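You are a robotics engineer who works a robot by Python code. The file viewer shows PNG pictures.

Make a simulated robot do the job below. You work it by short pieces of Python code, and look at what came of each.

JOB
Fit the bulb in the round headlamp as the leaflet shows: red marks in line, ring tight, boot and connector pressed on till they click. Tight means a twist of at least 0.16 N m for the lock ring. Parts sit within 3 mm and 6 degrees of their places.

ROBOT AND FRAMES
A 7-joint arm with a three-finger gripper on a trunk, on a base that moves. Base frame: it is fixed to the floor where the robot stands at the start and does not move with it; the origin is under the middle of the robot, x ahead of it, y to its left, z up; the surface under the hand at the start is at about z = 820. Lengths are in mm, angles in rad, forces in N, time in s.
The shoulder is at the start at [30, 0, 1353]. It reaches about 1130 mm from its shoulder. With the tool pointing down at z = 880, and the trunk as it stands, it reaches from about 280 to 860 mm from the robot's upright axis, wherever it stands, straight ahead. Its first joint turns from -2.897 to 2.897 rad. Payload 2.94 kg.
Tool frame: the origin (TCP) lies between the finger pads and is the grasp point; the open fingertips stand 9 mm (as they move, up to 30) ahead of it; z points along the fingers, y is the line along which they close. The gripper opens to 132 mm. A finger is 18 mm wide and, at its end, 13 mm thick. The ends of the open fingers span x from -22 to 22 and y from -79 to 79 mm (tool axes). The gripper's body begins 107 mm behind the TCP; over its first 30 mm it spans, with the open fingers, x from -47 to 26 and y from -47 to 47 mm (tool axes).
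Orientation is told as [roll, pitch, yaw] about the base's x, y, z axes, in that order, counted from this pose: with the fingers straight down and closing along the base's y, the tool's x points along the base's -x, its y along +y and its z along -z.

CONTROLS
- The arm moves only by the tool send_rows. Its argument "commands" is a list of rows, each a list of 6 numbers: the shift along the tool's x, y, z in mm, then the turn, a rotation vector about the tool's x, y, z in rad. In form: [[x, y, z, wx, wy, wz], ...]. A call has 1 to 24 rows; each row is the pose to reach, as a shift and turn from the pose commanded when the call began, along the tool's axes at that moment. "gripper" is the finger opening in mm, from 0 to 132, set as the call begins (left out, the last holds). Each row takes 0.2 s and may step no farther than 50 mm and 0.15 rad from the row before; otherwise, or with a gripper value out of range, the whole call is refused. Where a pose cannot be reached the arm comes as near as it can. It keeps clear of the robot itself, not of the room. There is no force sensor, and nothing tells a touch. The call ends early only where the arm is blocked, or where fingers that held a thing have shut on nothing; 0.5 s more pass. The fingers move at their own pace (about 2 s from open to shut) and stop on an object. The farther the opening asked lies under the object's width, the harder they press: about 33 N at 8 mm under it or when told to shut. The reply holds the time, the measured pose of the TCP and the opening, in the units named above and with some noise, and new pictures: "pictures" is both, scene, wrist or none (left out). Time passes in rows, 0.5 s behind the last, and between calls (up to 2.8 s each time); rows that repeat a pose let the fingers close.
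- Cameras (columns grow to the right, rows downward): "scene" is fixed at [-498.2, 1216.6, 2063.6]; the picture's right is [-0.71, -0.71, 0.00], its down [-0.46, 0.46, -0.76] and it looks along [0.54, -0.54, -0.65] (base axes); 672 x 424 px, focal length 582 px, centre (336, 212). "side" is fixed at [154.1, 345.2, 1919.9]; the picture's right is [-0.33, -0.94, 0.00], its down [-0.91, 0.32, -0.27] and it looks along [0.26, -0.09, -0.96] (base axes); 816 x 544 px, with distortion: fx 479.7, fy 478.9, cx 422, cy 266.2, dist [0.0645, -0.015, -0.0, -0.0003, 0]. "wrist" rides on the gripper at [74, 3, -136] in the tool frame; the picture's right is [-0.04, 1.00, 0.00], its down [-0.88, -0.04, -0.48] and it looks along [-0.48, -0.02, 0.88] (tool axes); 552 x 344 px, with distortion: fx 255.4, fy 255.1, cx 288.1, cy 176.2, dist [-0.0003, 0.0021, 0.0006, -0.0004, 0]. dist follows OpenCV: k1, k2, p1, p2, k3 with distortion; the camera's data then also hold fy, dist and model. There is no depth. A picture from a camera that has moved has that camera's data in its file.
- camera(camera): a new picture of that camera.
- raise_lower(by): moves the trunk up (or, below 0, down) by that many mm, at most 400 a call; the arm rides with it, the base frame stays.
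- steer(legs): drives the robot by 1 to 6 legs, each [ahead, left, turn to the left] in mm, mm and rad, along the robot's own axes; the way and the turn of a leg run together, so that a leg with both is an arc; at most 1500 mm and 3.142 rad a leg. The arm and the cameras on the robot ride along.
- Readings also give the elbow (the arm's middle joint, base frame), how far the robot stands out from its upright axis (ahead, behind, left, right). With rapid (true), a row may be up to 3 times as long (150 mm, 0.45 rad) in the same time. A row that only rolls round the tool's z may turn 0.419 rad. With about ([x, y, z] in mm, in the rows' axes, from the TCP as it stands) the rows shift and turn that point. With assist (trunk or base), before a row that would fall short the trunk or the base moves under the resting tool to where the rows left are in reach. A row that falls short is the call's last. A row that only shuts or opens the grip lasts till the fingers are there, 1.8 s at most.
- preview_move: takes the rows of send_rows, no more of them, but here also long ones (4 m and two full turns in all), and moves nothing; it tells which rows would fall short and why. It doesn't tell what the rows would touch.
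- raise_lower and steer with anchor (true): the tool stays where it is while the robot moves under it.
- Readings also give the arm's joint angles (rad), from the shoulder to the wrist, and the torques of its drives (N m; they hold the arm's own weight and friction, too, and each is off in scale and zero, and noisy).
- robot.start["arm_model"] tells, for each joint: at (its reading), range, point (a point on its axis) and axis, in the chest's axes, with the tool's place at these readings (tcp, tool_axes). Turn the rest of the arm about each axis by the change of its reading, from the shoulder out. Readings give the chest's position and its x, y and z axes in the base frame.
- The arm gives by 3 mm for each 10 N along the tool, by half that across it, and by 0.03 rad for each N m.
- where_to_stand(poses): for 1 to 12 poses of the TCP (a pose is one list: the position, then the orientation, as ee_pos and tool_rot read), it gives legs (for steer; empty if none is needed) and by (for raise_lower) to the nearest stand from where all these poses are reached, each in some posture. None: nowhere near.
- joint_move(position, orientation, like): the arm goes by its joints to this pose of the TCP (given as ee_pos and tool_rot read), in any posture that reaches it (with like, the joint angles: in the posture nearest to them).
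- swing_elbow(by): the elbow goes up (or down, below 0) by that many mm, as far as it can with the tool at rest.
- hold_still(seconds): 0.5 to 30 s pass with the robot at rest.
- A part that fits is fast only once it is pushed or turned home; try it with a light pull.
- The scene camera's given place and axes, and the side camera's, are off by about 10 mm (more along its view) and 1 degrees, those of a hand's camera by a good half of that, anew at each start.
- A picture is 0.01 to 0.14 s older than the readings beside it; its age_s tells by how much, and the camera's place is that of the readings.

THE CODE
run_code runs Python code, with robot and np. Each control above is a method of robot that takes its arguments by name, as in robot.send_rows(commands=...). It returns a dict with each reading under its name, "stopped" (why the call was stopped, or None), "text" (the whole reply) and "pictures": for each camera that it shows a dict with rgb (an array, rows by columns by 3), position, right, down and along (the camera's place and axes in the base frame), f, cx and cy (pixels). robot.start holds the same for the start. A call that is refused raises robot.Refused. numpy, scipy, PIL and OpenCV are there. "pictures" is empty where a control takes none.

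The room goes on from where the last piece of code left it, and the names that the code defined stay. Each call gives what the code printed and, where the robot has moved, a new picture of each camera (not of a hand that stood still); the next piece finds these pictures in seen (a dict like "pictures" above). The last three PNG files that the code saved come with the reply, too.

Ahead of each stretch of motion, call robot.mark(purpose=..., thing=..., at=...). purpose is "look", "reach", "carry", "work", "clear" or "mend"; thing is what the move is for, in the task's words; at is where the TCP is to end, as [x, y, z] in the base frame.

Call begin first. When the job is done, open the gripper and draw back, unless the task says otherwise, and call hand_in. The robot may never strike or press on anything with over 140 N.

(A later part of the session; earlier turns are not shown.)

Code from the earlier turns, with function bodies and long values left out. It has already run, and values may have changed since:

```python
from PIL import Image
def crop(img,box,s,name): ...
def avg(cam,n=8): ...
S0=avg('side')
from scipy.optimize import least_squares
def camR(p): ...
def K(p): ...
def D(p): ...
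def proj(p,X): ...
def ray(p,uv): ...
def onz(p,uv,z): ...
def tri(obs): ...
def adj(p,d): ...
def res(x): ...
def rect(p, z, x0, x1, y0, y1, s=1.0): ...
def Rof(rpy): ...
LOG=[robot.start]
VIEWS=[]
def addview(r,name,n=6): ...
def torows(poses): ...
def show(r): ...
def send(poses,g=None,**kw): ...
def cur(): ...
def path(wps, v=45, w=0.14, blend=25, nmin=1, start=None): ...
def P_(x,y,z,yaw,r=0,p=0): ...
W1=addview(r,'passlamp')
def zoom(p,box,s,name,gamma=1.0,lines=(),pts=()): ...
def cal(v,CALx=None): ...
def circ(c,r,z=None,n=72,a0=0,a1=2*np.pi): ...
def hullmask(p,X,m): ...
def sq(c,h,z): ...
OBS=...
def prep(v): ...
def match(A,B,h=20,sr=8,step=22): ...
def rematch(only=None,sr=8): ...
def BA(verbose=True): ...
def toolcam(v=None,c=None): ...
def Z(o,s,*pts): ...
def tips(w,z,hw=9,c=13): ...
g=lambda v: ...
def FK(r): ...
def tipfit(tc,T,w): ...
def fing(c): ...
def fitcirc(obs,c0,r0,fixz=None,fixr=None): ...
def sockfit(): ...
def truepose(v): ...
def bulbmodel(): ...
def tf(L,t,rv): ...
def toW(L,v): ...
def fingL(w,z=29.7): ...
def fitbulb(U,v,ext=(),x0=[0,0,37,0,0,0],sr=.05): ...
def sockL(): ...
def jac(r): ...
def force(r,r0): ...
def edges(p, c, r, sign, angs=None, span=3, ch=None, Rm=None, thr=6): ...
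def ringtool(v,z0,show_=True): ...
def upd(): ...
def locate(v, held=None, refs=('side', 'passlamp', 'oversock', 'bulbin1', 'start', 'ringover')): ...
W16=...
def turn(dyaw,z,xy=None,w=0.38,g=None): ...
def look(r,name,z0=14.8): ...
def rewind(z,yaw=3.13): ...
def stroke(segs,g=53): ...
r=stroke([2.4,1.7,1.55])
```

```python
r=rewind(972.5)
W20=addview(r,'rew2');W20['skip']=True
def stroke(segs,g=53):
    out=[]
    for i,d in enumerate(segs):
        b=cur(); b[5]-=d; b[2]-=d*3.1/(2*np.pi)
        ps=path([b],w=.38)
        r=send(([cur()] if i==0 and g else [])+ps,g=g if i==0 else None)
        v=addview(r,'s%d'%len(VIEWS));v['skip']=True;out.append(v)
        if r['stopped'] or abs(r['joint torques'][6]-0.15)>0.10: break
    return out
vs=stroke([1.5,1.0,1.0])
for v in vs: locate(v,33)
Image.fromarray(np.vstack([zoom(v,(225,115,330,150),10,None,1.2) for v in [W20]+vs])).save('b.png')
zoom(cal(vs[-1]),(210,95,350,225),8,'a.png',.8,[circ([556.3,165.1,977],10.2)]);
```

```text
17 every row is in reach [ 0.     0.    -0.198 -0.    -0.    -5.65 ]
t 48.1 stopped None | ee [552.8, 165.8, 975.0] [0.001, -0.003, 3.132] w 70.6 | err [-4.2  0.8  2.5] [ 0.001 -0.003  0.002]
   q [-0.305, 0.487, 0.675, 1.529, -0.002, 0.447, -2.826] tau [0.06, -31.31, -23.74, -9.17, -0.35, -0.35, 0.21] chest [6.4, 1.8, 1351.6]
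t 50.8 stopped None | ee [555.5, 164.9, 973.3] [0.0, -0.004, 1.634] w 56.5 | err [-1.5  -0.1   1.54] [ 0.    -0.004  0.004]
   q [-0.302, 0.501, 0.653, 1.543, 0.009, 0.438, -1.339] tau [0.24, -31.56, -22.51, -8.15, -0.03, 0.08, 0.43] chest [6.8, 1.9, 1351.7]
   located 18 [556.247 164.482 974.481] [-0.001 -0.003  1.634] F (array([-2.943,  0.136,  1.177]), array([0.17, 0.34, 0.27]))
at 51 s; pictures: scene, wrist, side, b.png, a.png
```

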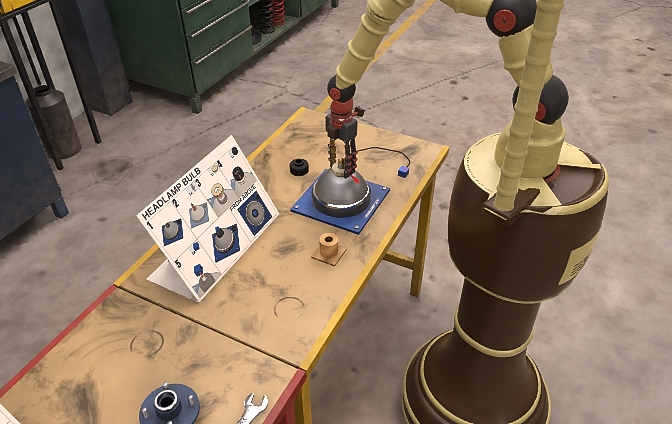

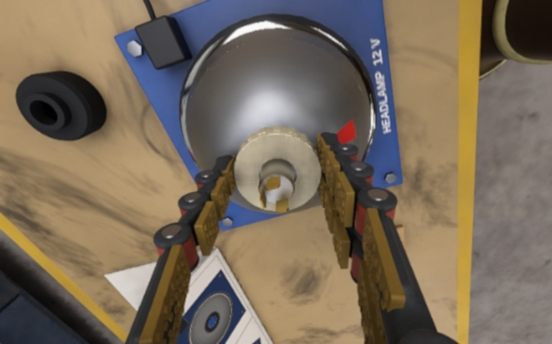

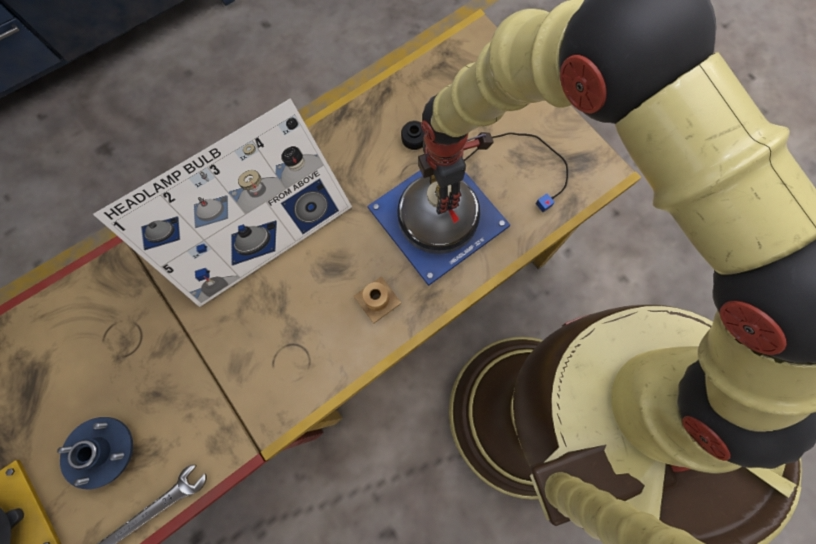

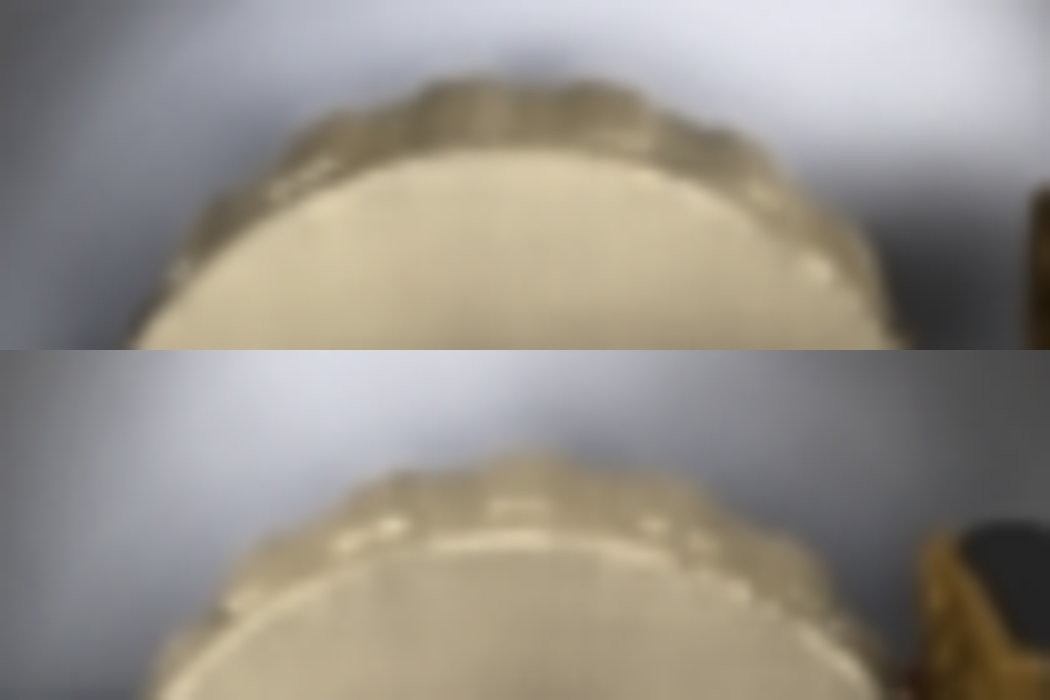

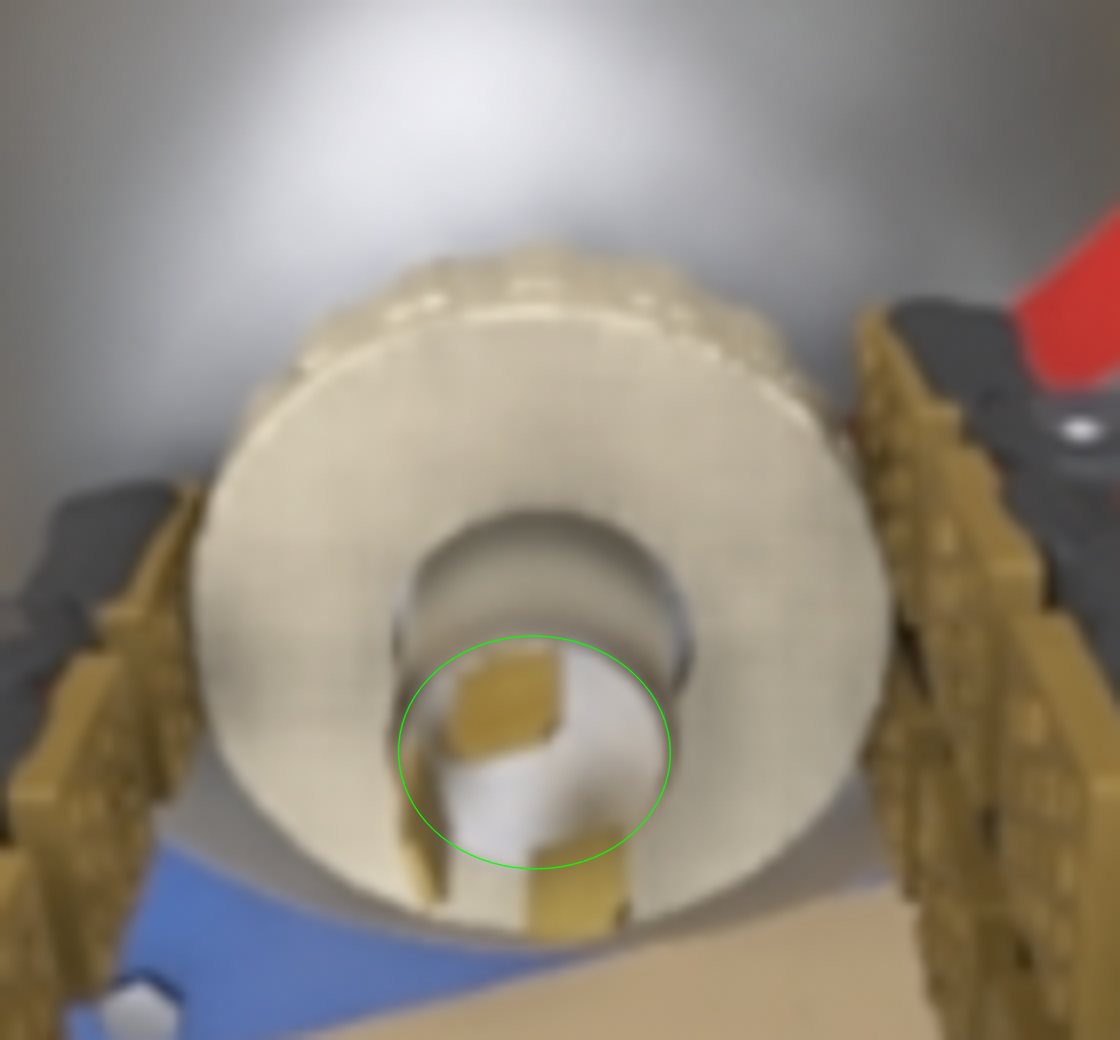

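```python
W21=vs[-1]
b=cur();ps=[b.copy()]
for k in (1,2,3):
    q=b.copy();q[5]-=0.05*k;ps.append(q)
r=send(ps,g=50)
W22=addview(r,'tight');locate(W22,33);ringtool(W22,14.5)
Image.fromarray(np.vstack([zoom(v,(225,115,330,150),10,None,1.2) for v in [W21,W22]])).save('b.png')
print([l['joint torques'][6] for l in LOG])
zoom(W22,(0,55,125,155),10,'a.png',.45)
```

```text
t 52.4 stopped None | ee [555.0, 163.1, 975.0] [-0.003, 0.004, 1.495] w 55.9 | err [-2.   -1.9   3.24] [-0.003  0.004  0.015]
   q [-0.305, 0.501, 0.653, 1.543, -0.01, 0.438, -1.182] tau [-3.55, -30.35, -22.53, -7.93, 1.09, 0.19, 0.59] chest [7.1, 1.8, 1351.6]
   located 2 [555.746 162.652 974.321] [-0.003  0.003  1.498] F (array([-4.15 ,  7.038, -1.138]), array([1.29, 0.45, 0.43]))
hole (array([-1.631, -0.465, 14.5  , 11.936]), np.float64(1.3)) outer (array([-1.773,  0.019, 14.5  , 29.06 ]), np.float64(0.55))
[0.13, 0.14, 0.16, 0.09, 0.16, 0.11, 0.08, 0.19, 0.21, 0.18, 0.14, 0.12, 0.13, 0.21, 0.16, 0.21, 0.1, 0.13, 0.16, 0.16, 0.14, 0.14, 0.21, 0.43, 0.59]
at 52 s; pictures: scene, wrist, side, b.png, a.png
```

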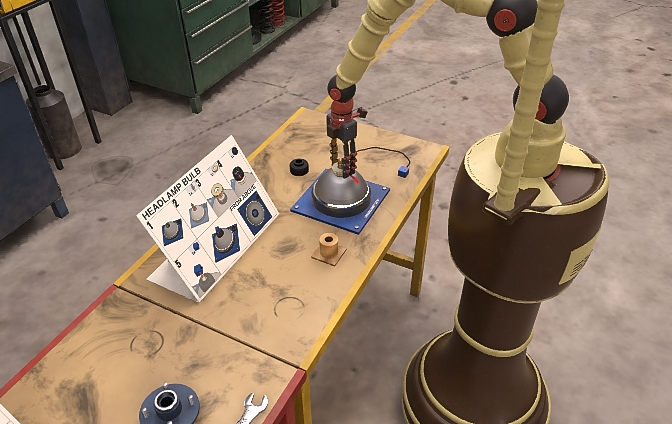

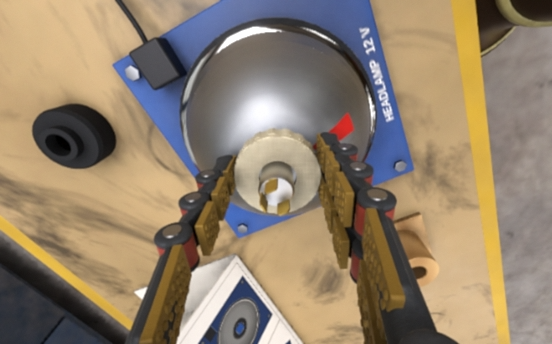

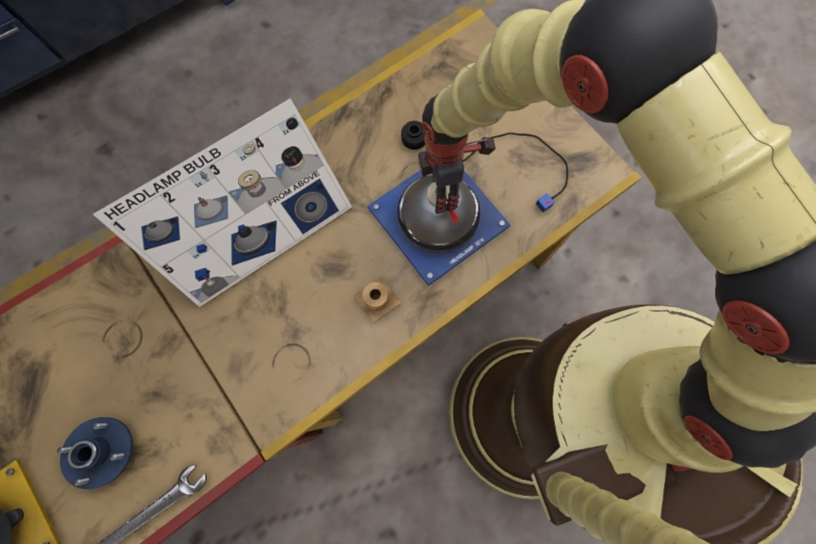

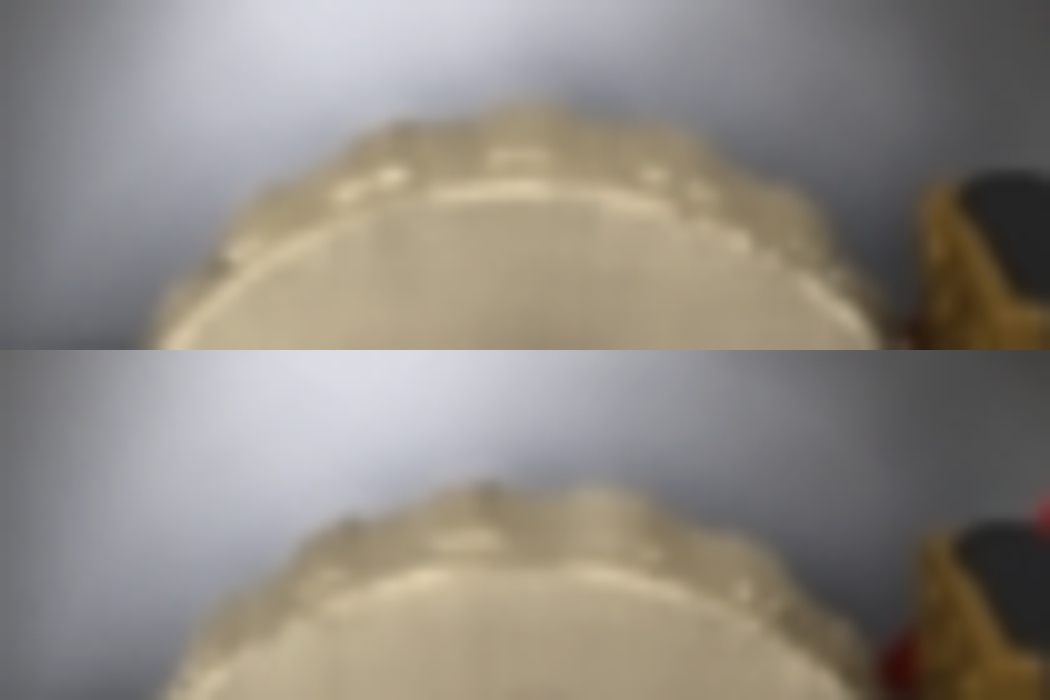

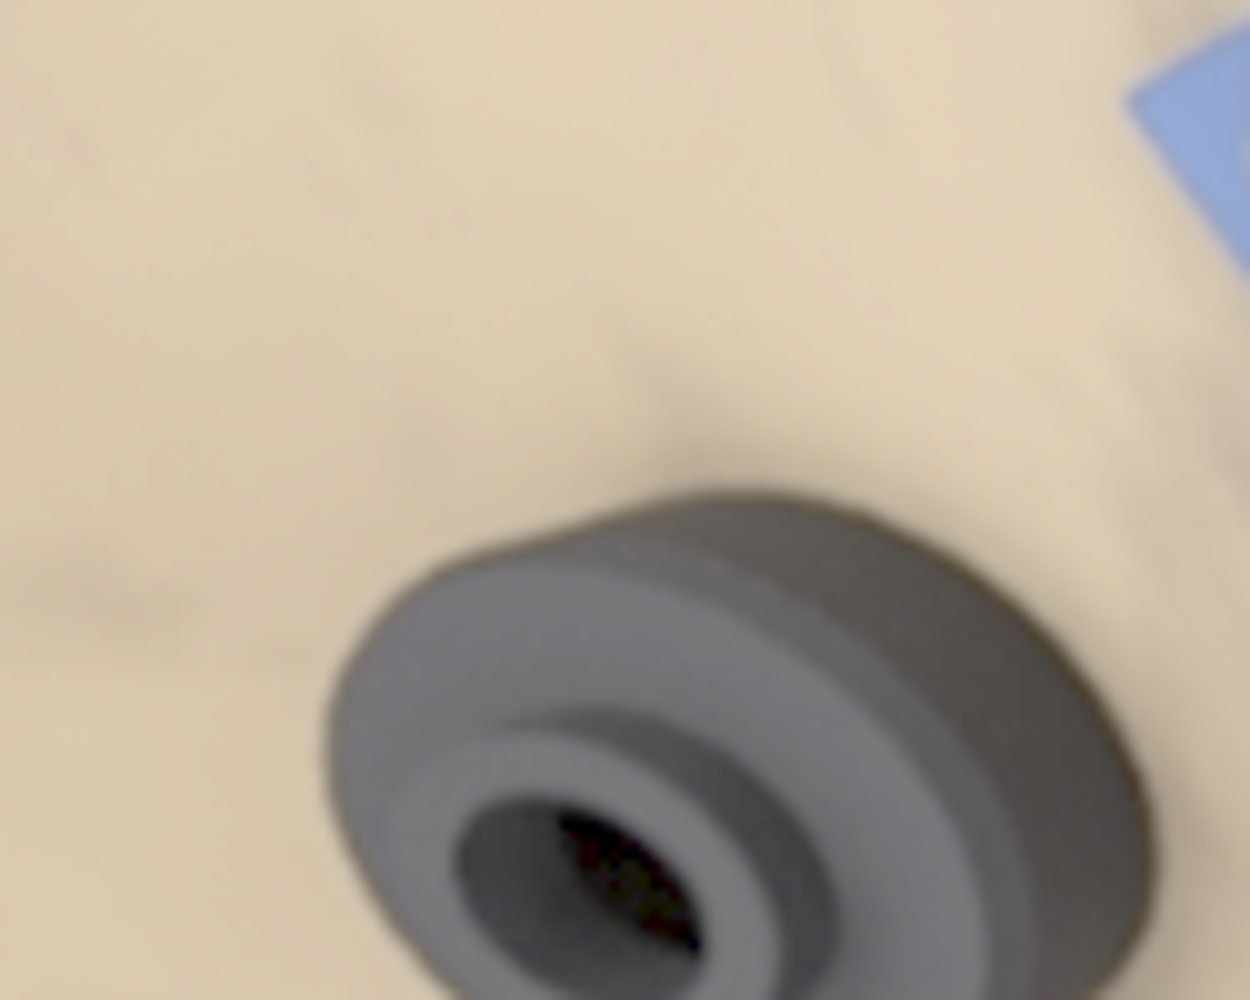

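```python
zoom(W22,(25,95,125,175),12,'a.png',.45)
zoom(W16,(197,228,262,293),15,'b.png',.45)
zoom(W21,(8,62,113,147),12,'c.png',.45)
```

```text
at 52 s; pictures: a.png, b.png, c.png
```

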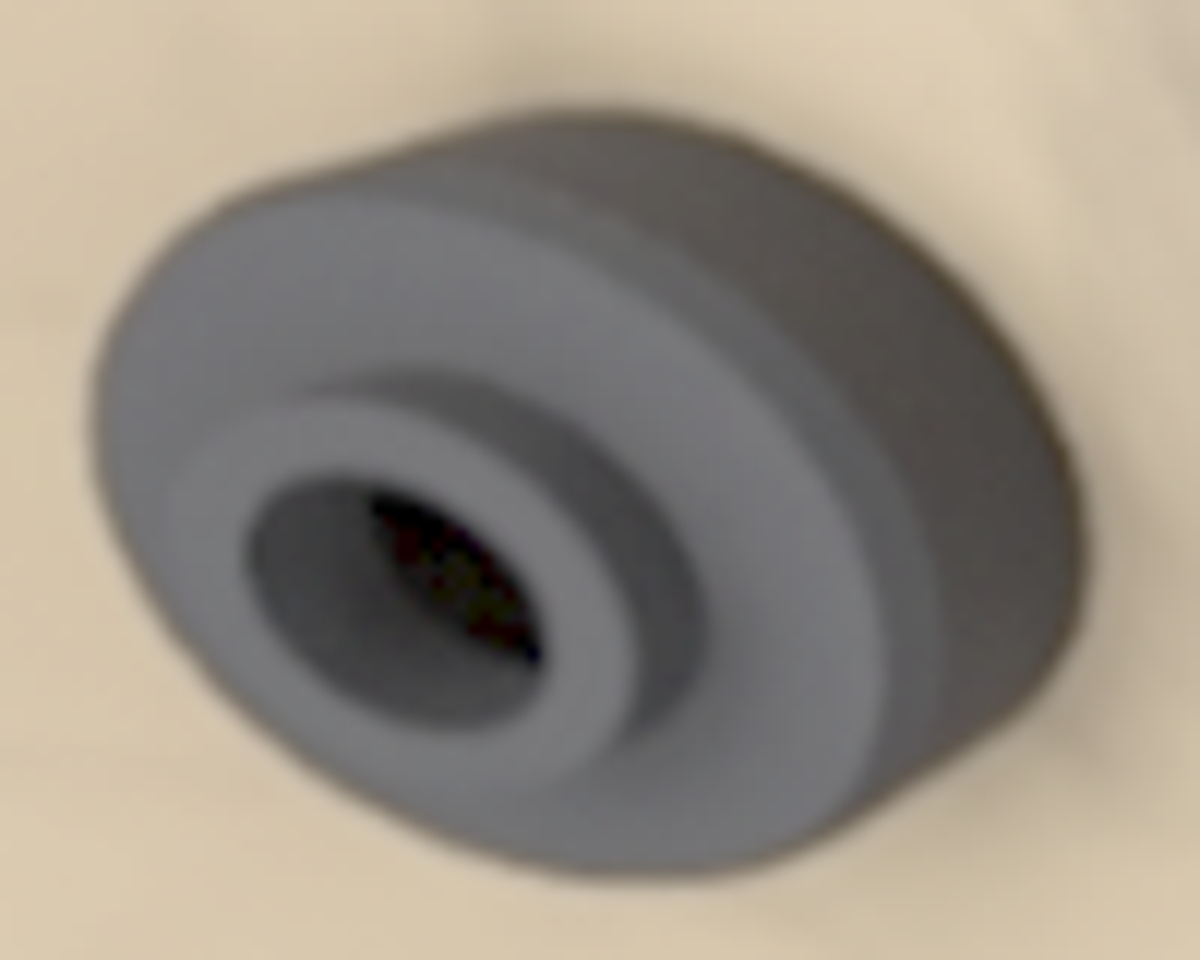

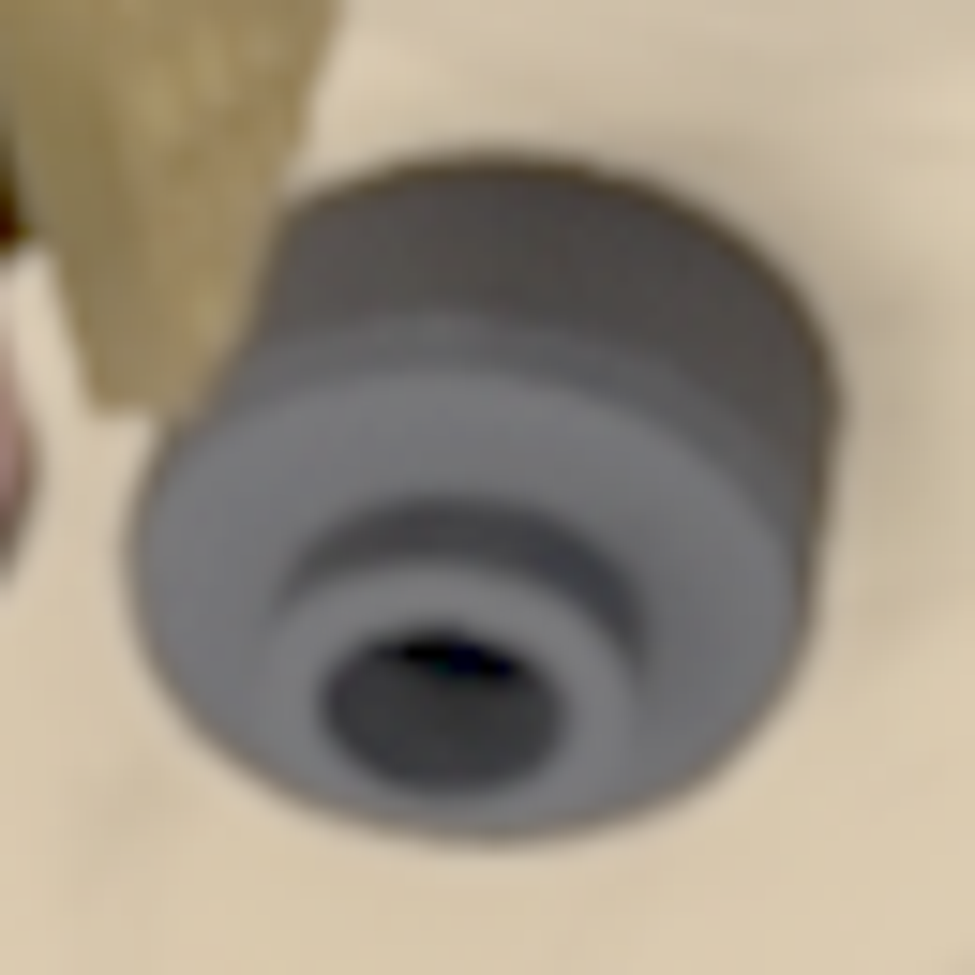

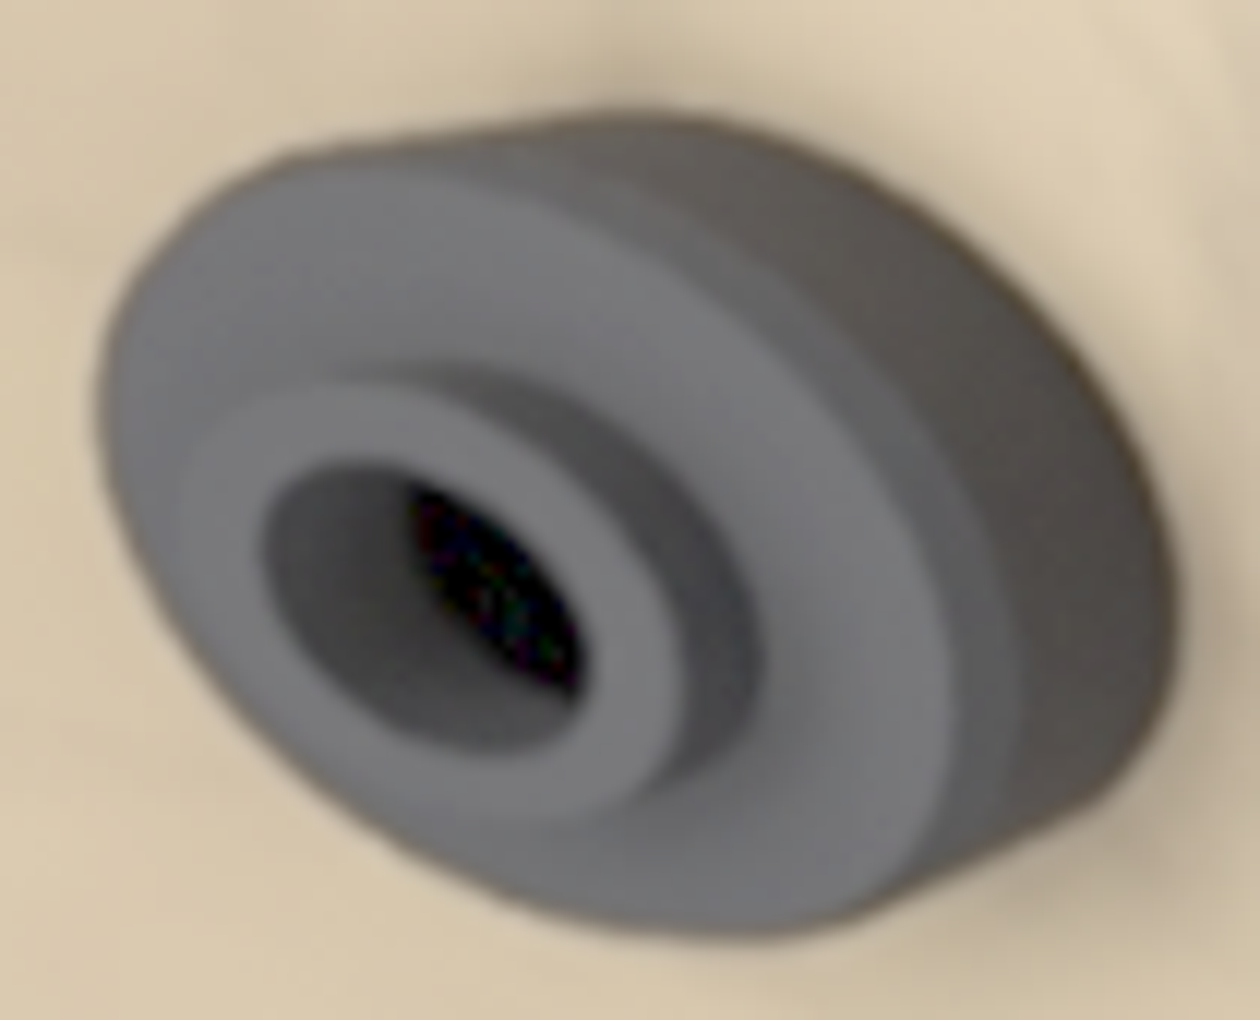

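```python
pa,pb,pc=cal(W21),cal(W16),cal(S0)
cb,_=tri([(pa,Z((8,62),12,(427,607))[0]),(pb,Z((197,228),15,(441,712))[0]),(pc,(414.2,129.6))]);print(cb,_)
h=fitcirc([(p,edges(p,cb,12,1,thr=2)) for p in(pa,pb,pc,cal(W1))],cb,12);print('hole',h);cb=h[0][:3]
print('bottom',fitcirc([(p,edges(p,[cb[0],cb[1],818.4],34,1,np.arange(120,240,8),span=4)) for p in(pa,pb,cal(W1))],cb,34,fixz=818.4))
def rz(p,uvs,c):
    f=lambda x: np.linalg.norm(onz(p,uvs,x[1])[:,:2]-c[:2],axis=1)-x[0]
    s=least_squares(f,[30,840]);return s.x
oc=((8,62),12)
print('shoulder r,z',rz(pa,Z(*oc,(97,420),(170,230),(420,168),(700,282),(880,480),(955,700),(900,880),(750,945),(500,905),(270,755),(140,570)),cb))
print('neck top r,z',rz(pa,Z(*oc,(360,380),(520,435),(640,560),(688,690),(640,795),(180,510),(480,820)),cb))
print('line r,z',rz(pa,Z(*oc,(560,160),(760,265),(930,450),(1020,680),(990,820)),cb))
print('hole bottom',[ (z,np.linalg.norm(onz(pa,Z(*oc,(410,500),(460,620),(560,700)),z)[:,:2]-cb[:2],axis=1)) for z in (838,842,846)])
```

```text
[782.589 151.835 857.439] [array([0.4, 0.3]), array([ 0. , -0.2]), array([ 0.1, -0.2])]
hole (array([781.236, 151.898, 859.002,  11.506]), np.float64(0.35))
bottom (array([781.795, 151.997, 818.4  ,  33.323]), np.float64(0.29))
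shoulder r,z [ 32.167 847.985]
neck top r,z [ 18.014 858.181]
line r,z [ 34.48  844.264]
hole bottom [(838, array([17.389, 17.929, 17.105])), (842, array([14.247, 14.173, 14.019])), (846, array([11.455, 10.421, 11.317]))]
at 52 s; pictures: none, as the robot has not moved
```

```python
OBS[4]=np.r_[circ([782,152],45,820),circ([782,152],45,865)]
robot.mark(purpose='clear',thing='lock ring',at=[556,165,1030])
r=send([cur()],g=86)
W23=addview(r,'ringfree');W23['skip']=True
robot.mark(purpose='reach',thing='boot',at=[781.7,152,852.5])
ps=path([P_(557,165,1050,1.45),P_(680,158,1030,1.1),P_(783,151.5,950,0.8),P_(783,151.5,895,0.75)],v=44,w=.14,blend=25)
print(len(ps),robot.preview_move(commands=torows(ps+[P_(783,152,850,.75)]))['text']);print(np.array(ps)[:,[0,1,2,5]])
r=send(ps)
W24=addview(r,'overboot');t,e=locate(W24)
p=cal(W24);print(fitcirc([(p,edges(p,[781.7,152,848.5],33,1,np.arange(-50,140,8),span=4))],cb,33,fixz=848.5),fitcirc([(p,edges(p,[781.7,152,858.5],11.5,1,thr=2))],cb,12,fixz=858.5))
zoom(W23,(190,95,370,235),7,'a.png');zoom(W24,(190,95,370,235),7,'b.png',.6);
```

```text
t 53.7 stopped None | ee [554.5, 166.3, 973.8] [0.0, -0.001, 1.482] w 86.4 | err [-2.5   1.3   2.04] [ 0.    -0.001  0.002]
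   q [-0.304, 0.501, 0.654, 1.545, 0.003, 0.436, -1.18] tau [0.55, -31.73, -23.3, -8.93, -0.13, -0.26, 0.08] chest [6.0, 2.9, 1351.0]
11 every row is in reach
[[ 557.     165.     987.633    1.474]
 [ 557.     165.    1019.379    1.462]
 [ 576.958  163.864 1046.502    1.393]
 [ 616.096  161.637 1040.391    1.282]
 [ 655.202  159.411 1034.032    1.171]
 [ 692.005  157.237 1020.119    1.065]
 [ 723.564  155.251  996.164    0.973]
 [ 754.865  153.275  971.852    0.882]
 [ 780.247  151.674  942.319    0.799]
 [ 783.     151.5    910.873    0.764]
 [ 783.     151.5    895.       0.75 ]]
t 56.3 stopped None | ee [780.3, 153.3, 896.1] [0.0, 0.005, 0.752] w 86.4 | err [-2.7  1.8  1.1] [0.    0.005 0.002]
   q [-0.201, 1.136, 0.349, 0.843, -0.002, 0.812, -0.55] tau [0.32, -43.32, -27.53, -12.77, -0.18, -0.21, 0.12] chest [8.3, 2.5, 1352.1]
   located 2 [780.208 153.116 897.284] [0.002 0.004 0.754] F (array([-8.378, -1.048, 18.805]), array([ 0.02,  0.05, -0.04]))
(array([780.103, 151.325, 848.5  ,  32.789]), np.float64(0.16)) (array([781.134, 152.087, 858.5  ,  12.079]), np.float64(0.1))
at 56 s; pictures: scene, wrist, side, a.png, b.png
```

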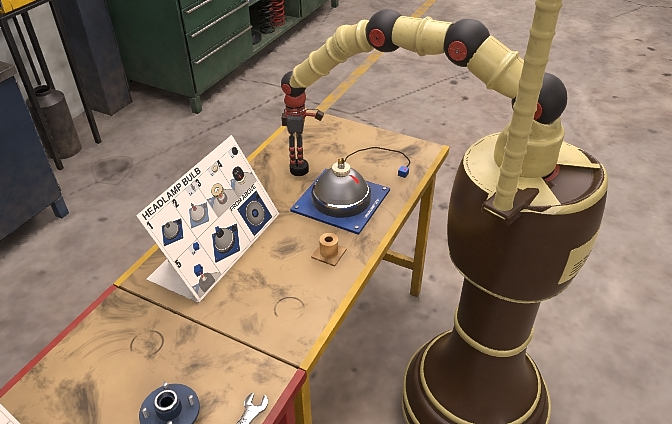

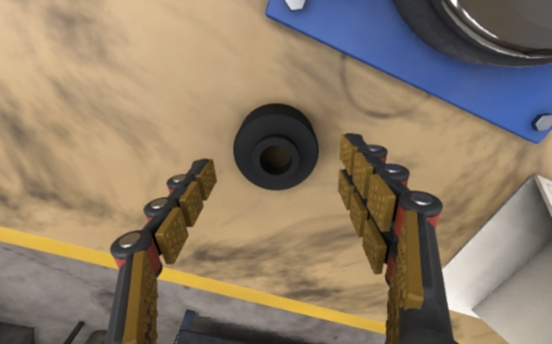

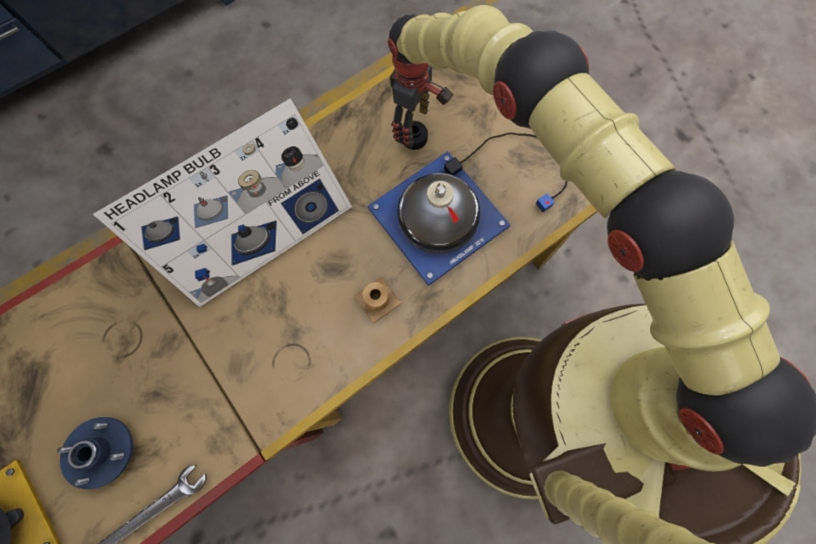

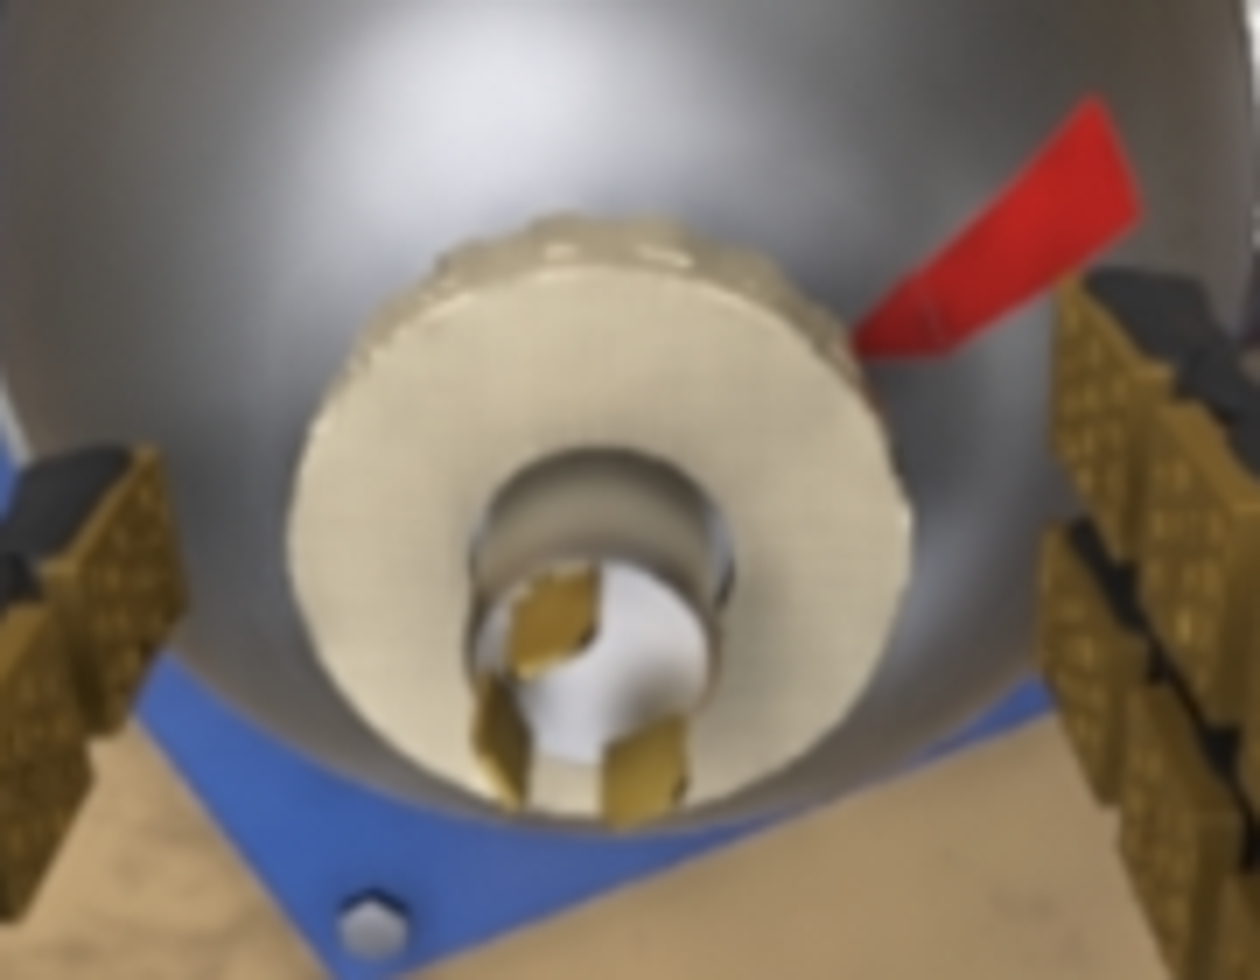

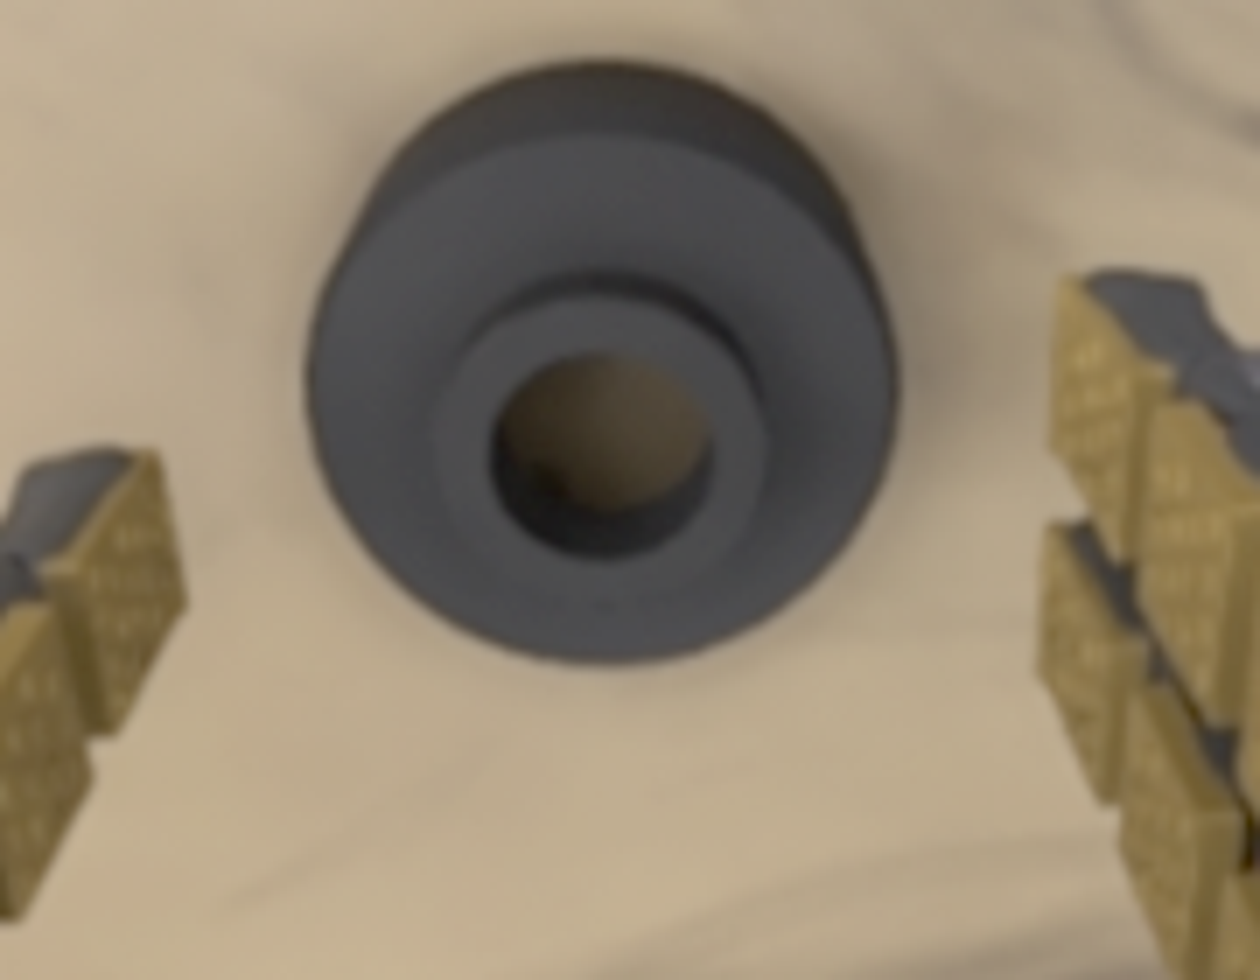

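```python
def boottool(v,ztop):
    tc=toolcam(v); c0=np.array([0,0,ztop+10.5])
    b=fitcirc([(tc,edges(tc,c0,32.5,1,np.r_[125:240:5],span=3,thr=3))],c0,33,fixz=ztop+10.5,fixr=32.5)
    try: a=fitcirc([(tc,edges(tc,[b[0][0],b[0][1],ztop],12,1,ch=[0,0,1],span=2.5,thr=1.5))],c0,12,fixz=ztop)
    except Exception as e: a=None
    print('boot hole',a,'outer',b)
r=send(path([P_(783.8,150.4,852.5,0.75)],v=20))
W25=addview(r,'atboot');W25['skip']=True
boottool(W25,r['ee_pos'][2]-858.5)
r=send([cur()]*2,g=54)
W26=addview(r,'gripboot');W26['skip']=True
boottool(W26,-4)
zoom(W25,(190,95,370,255),7,'a.png',.6);zoom(W26,(190,95,370,255),7,'b.png',.6);
```

```text
t 57.4 stopped None | ee [783.1, 151.7, 853.6] [0.001, 0.005, 0.754] w 86.4 | err [-0.7  1.3  1.1] [0.001 0.005 0.004]
   q [-0.199, 1.236, 0.332, 0.775, -0.002, 0.799, -0.553] tau [-0.17, -44.31, -27.44, -12.83, -0.22, -0.22, 0.19] chest [8.4, 2.3, 1352.1]
boot hole (array([ 0.947,  1.751, -4.9  , 12.027]), np.float64(0.08)) outer (array([ 1.649,  1.741,  5.6  , 32.5  ]), np.float64(0.09))
t 58.8 stopped None | ee [782.8, 151.4, 853.7] [0.0, -0.002, 0.755] w 67.0 | err [-1.   1.   1.2] [ 0.    -0.002  0.005]
   q [-0.197, 1.229, 0.337, 0.78, 0.003, 0.787, -0.56] tau [0.55, -43.47, -27.4, -12.64, -0.19, -0.25, 0.11] chest [8.1, 2.4, 1352.1]
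boot hole (array([ 0.089, -0.12 , -4.   , 12.094]), np.float64(0.09)) outer (array([ 0.839, -0.073,  6.5  , 32.5  ]), np.float64(0.09))
at 59 s; pictures: scene, wrist, side, a.png, b.png
```

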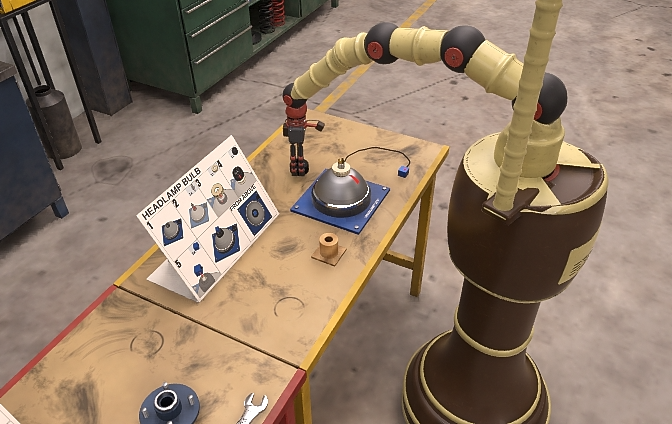

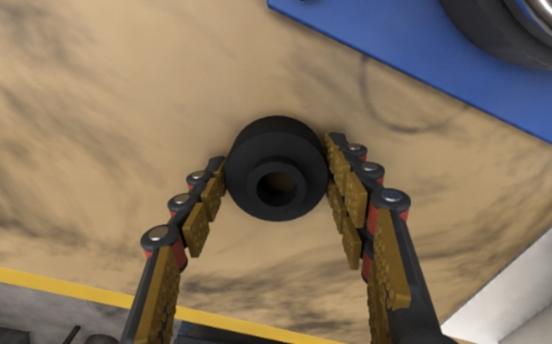

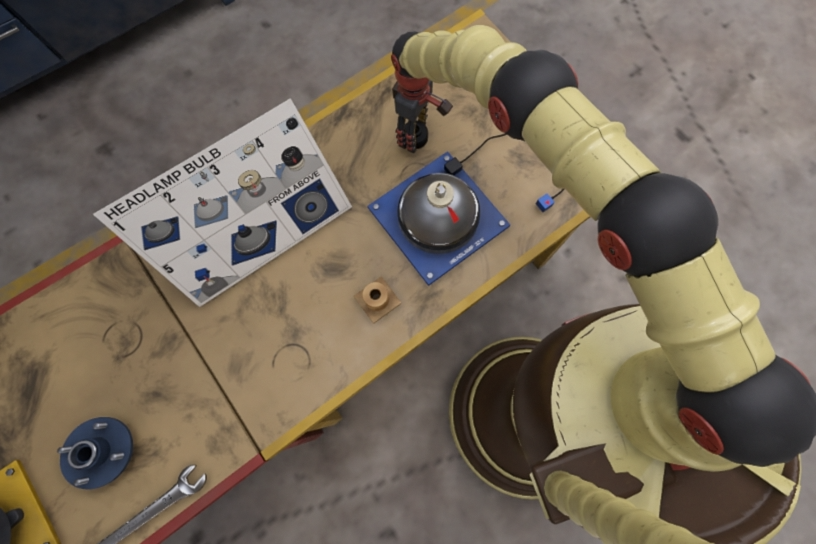

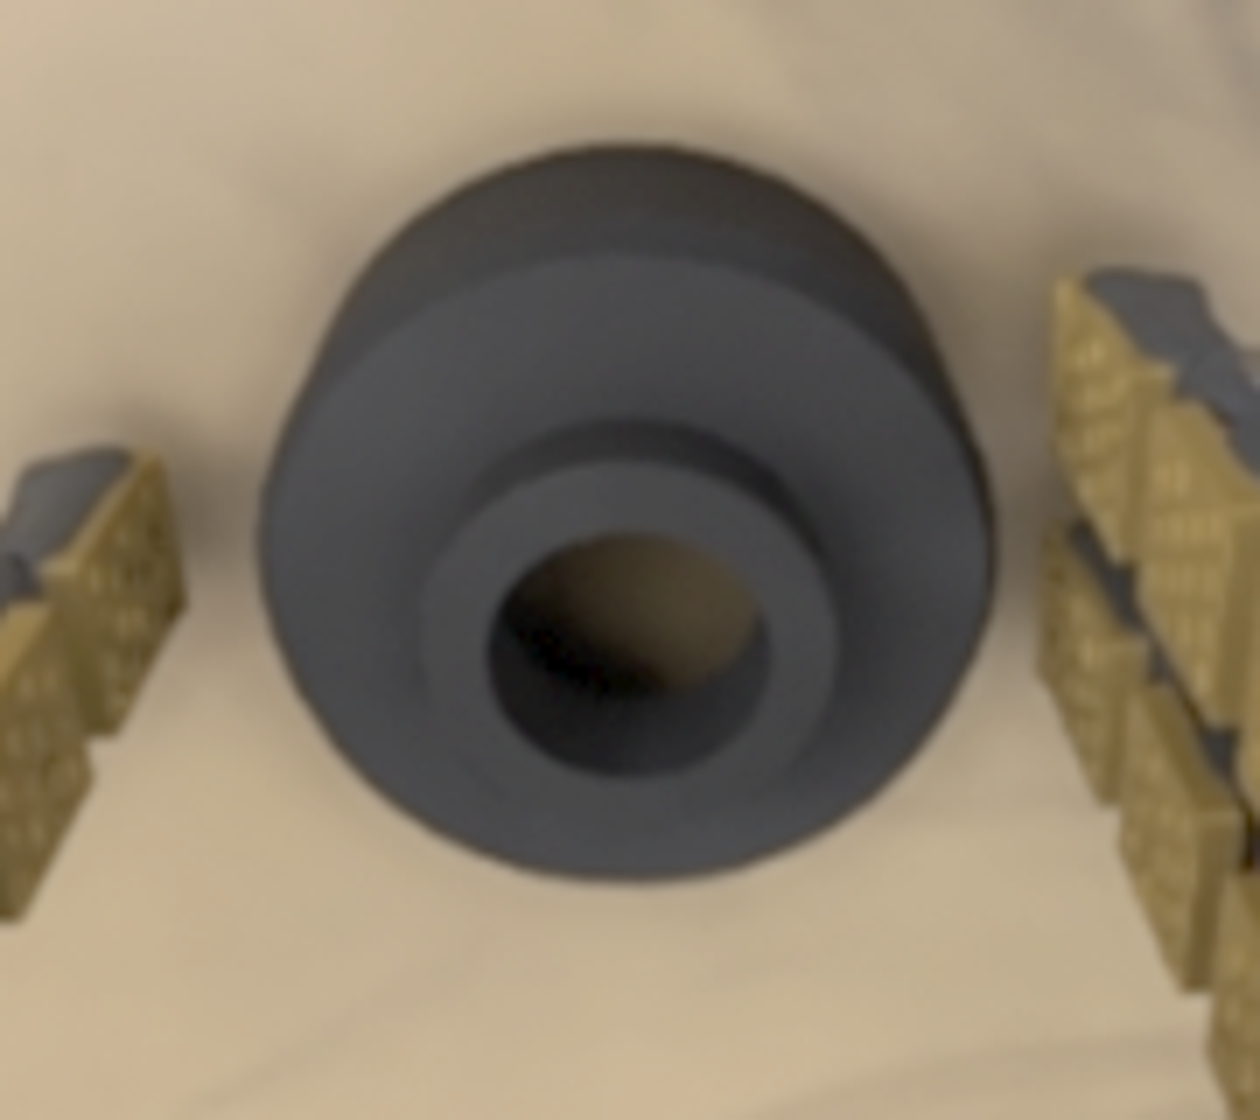

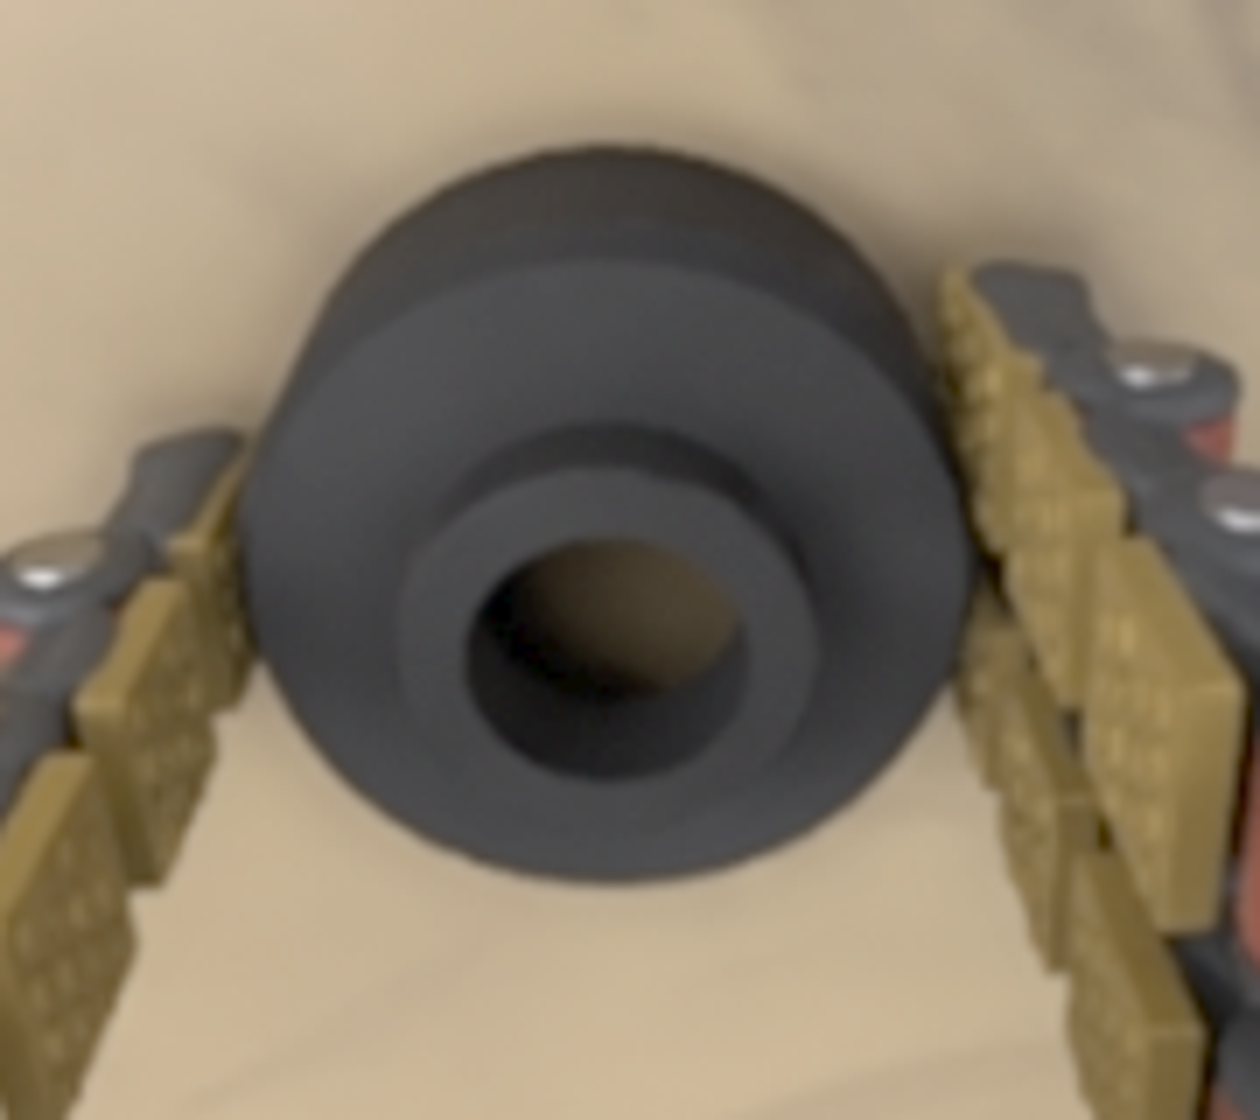

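```python
robot.mark(purpose='carry',thing='boot',at=[556,165,975])
ps=path([P_(783.8,150.4,930,0.70),P_(660,158,1042,0.30),P_(557.5,165,1034,0.0)],v=42,w=.14,blend=40)
print(np.array(ps)[:,[0,1,2,5]])
r=send(ps)
W27=addview(r,'bootover');RFREE=LOG[-1];locate(W27,38);boottool(W27,-4)
zoom(W27,(190,95,370,255),7,'a.png',.6);
```

```text
[[ 783.8    150.4    868.637    0.74 ]
 [ 783.315  150.43   900.895    0.717]
 [ 770.013  151.246  938.546    0.658]
 [ 742.255  152.95   967.585    0.566]
 [ 712.369  154.785  994.622    0.469]
 [ 682.195  156.642 1021.319    0.372]
 [ 645.752  158.996 1037.607    0.259]
 [ 605.653  161.711 1037.758    0.141]
 [ 573.551  163.904 1035.253    0.047]
 [ 557.5    165.    1034.       0.   ]]
t 61.4 stopped None | ee [557.2, 164.9, 1035.2] [-0.004, 0.004, 0.002] w 67.0 | err [-0.3 -0.1  1.2] [-0.004  0.004  0.002]
   q [-0.304, 0.394, 0.628, 1.578, -0.002, 0.539, 0.304] tau [0.01, -30.73, -24.73, -10.56, -0.12, -0.25, 0.1] chest [6.7, 3.7, 1349.9]
   located 170 [ 558.22   164.727 1035.307] [-0.003  0.003  0.002] F (array([0., 0., 0.]), array([0., 0., 0.]))
boot hole (array([ 0.7  , -0.062, -4.   , 12.476]), np.float64(0.84)) outer (array([ 0.892, -0.097,  6.5  , 32.5  ]), np.float64(0.11))
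at 61 s; pictures: scene, wrist, side, a.png
```

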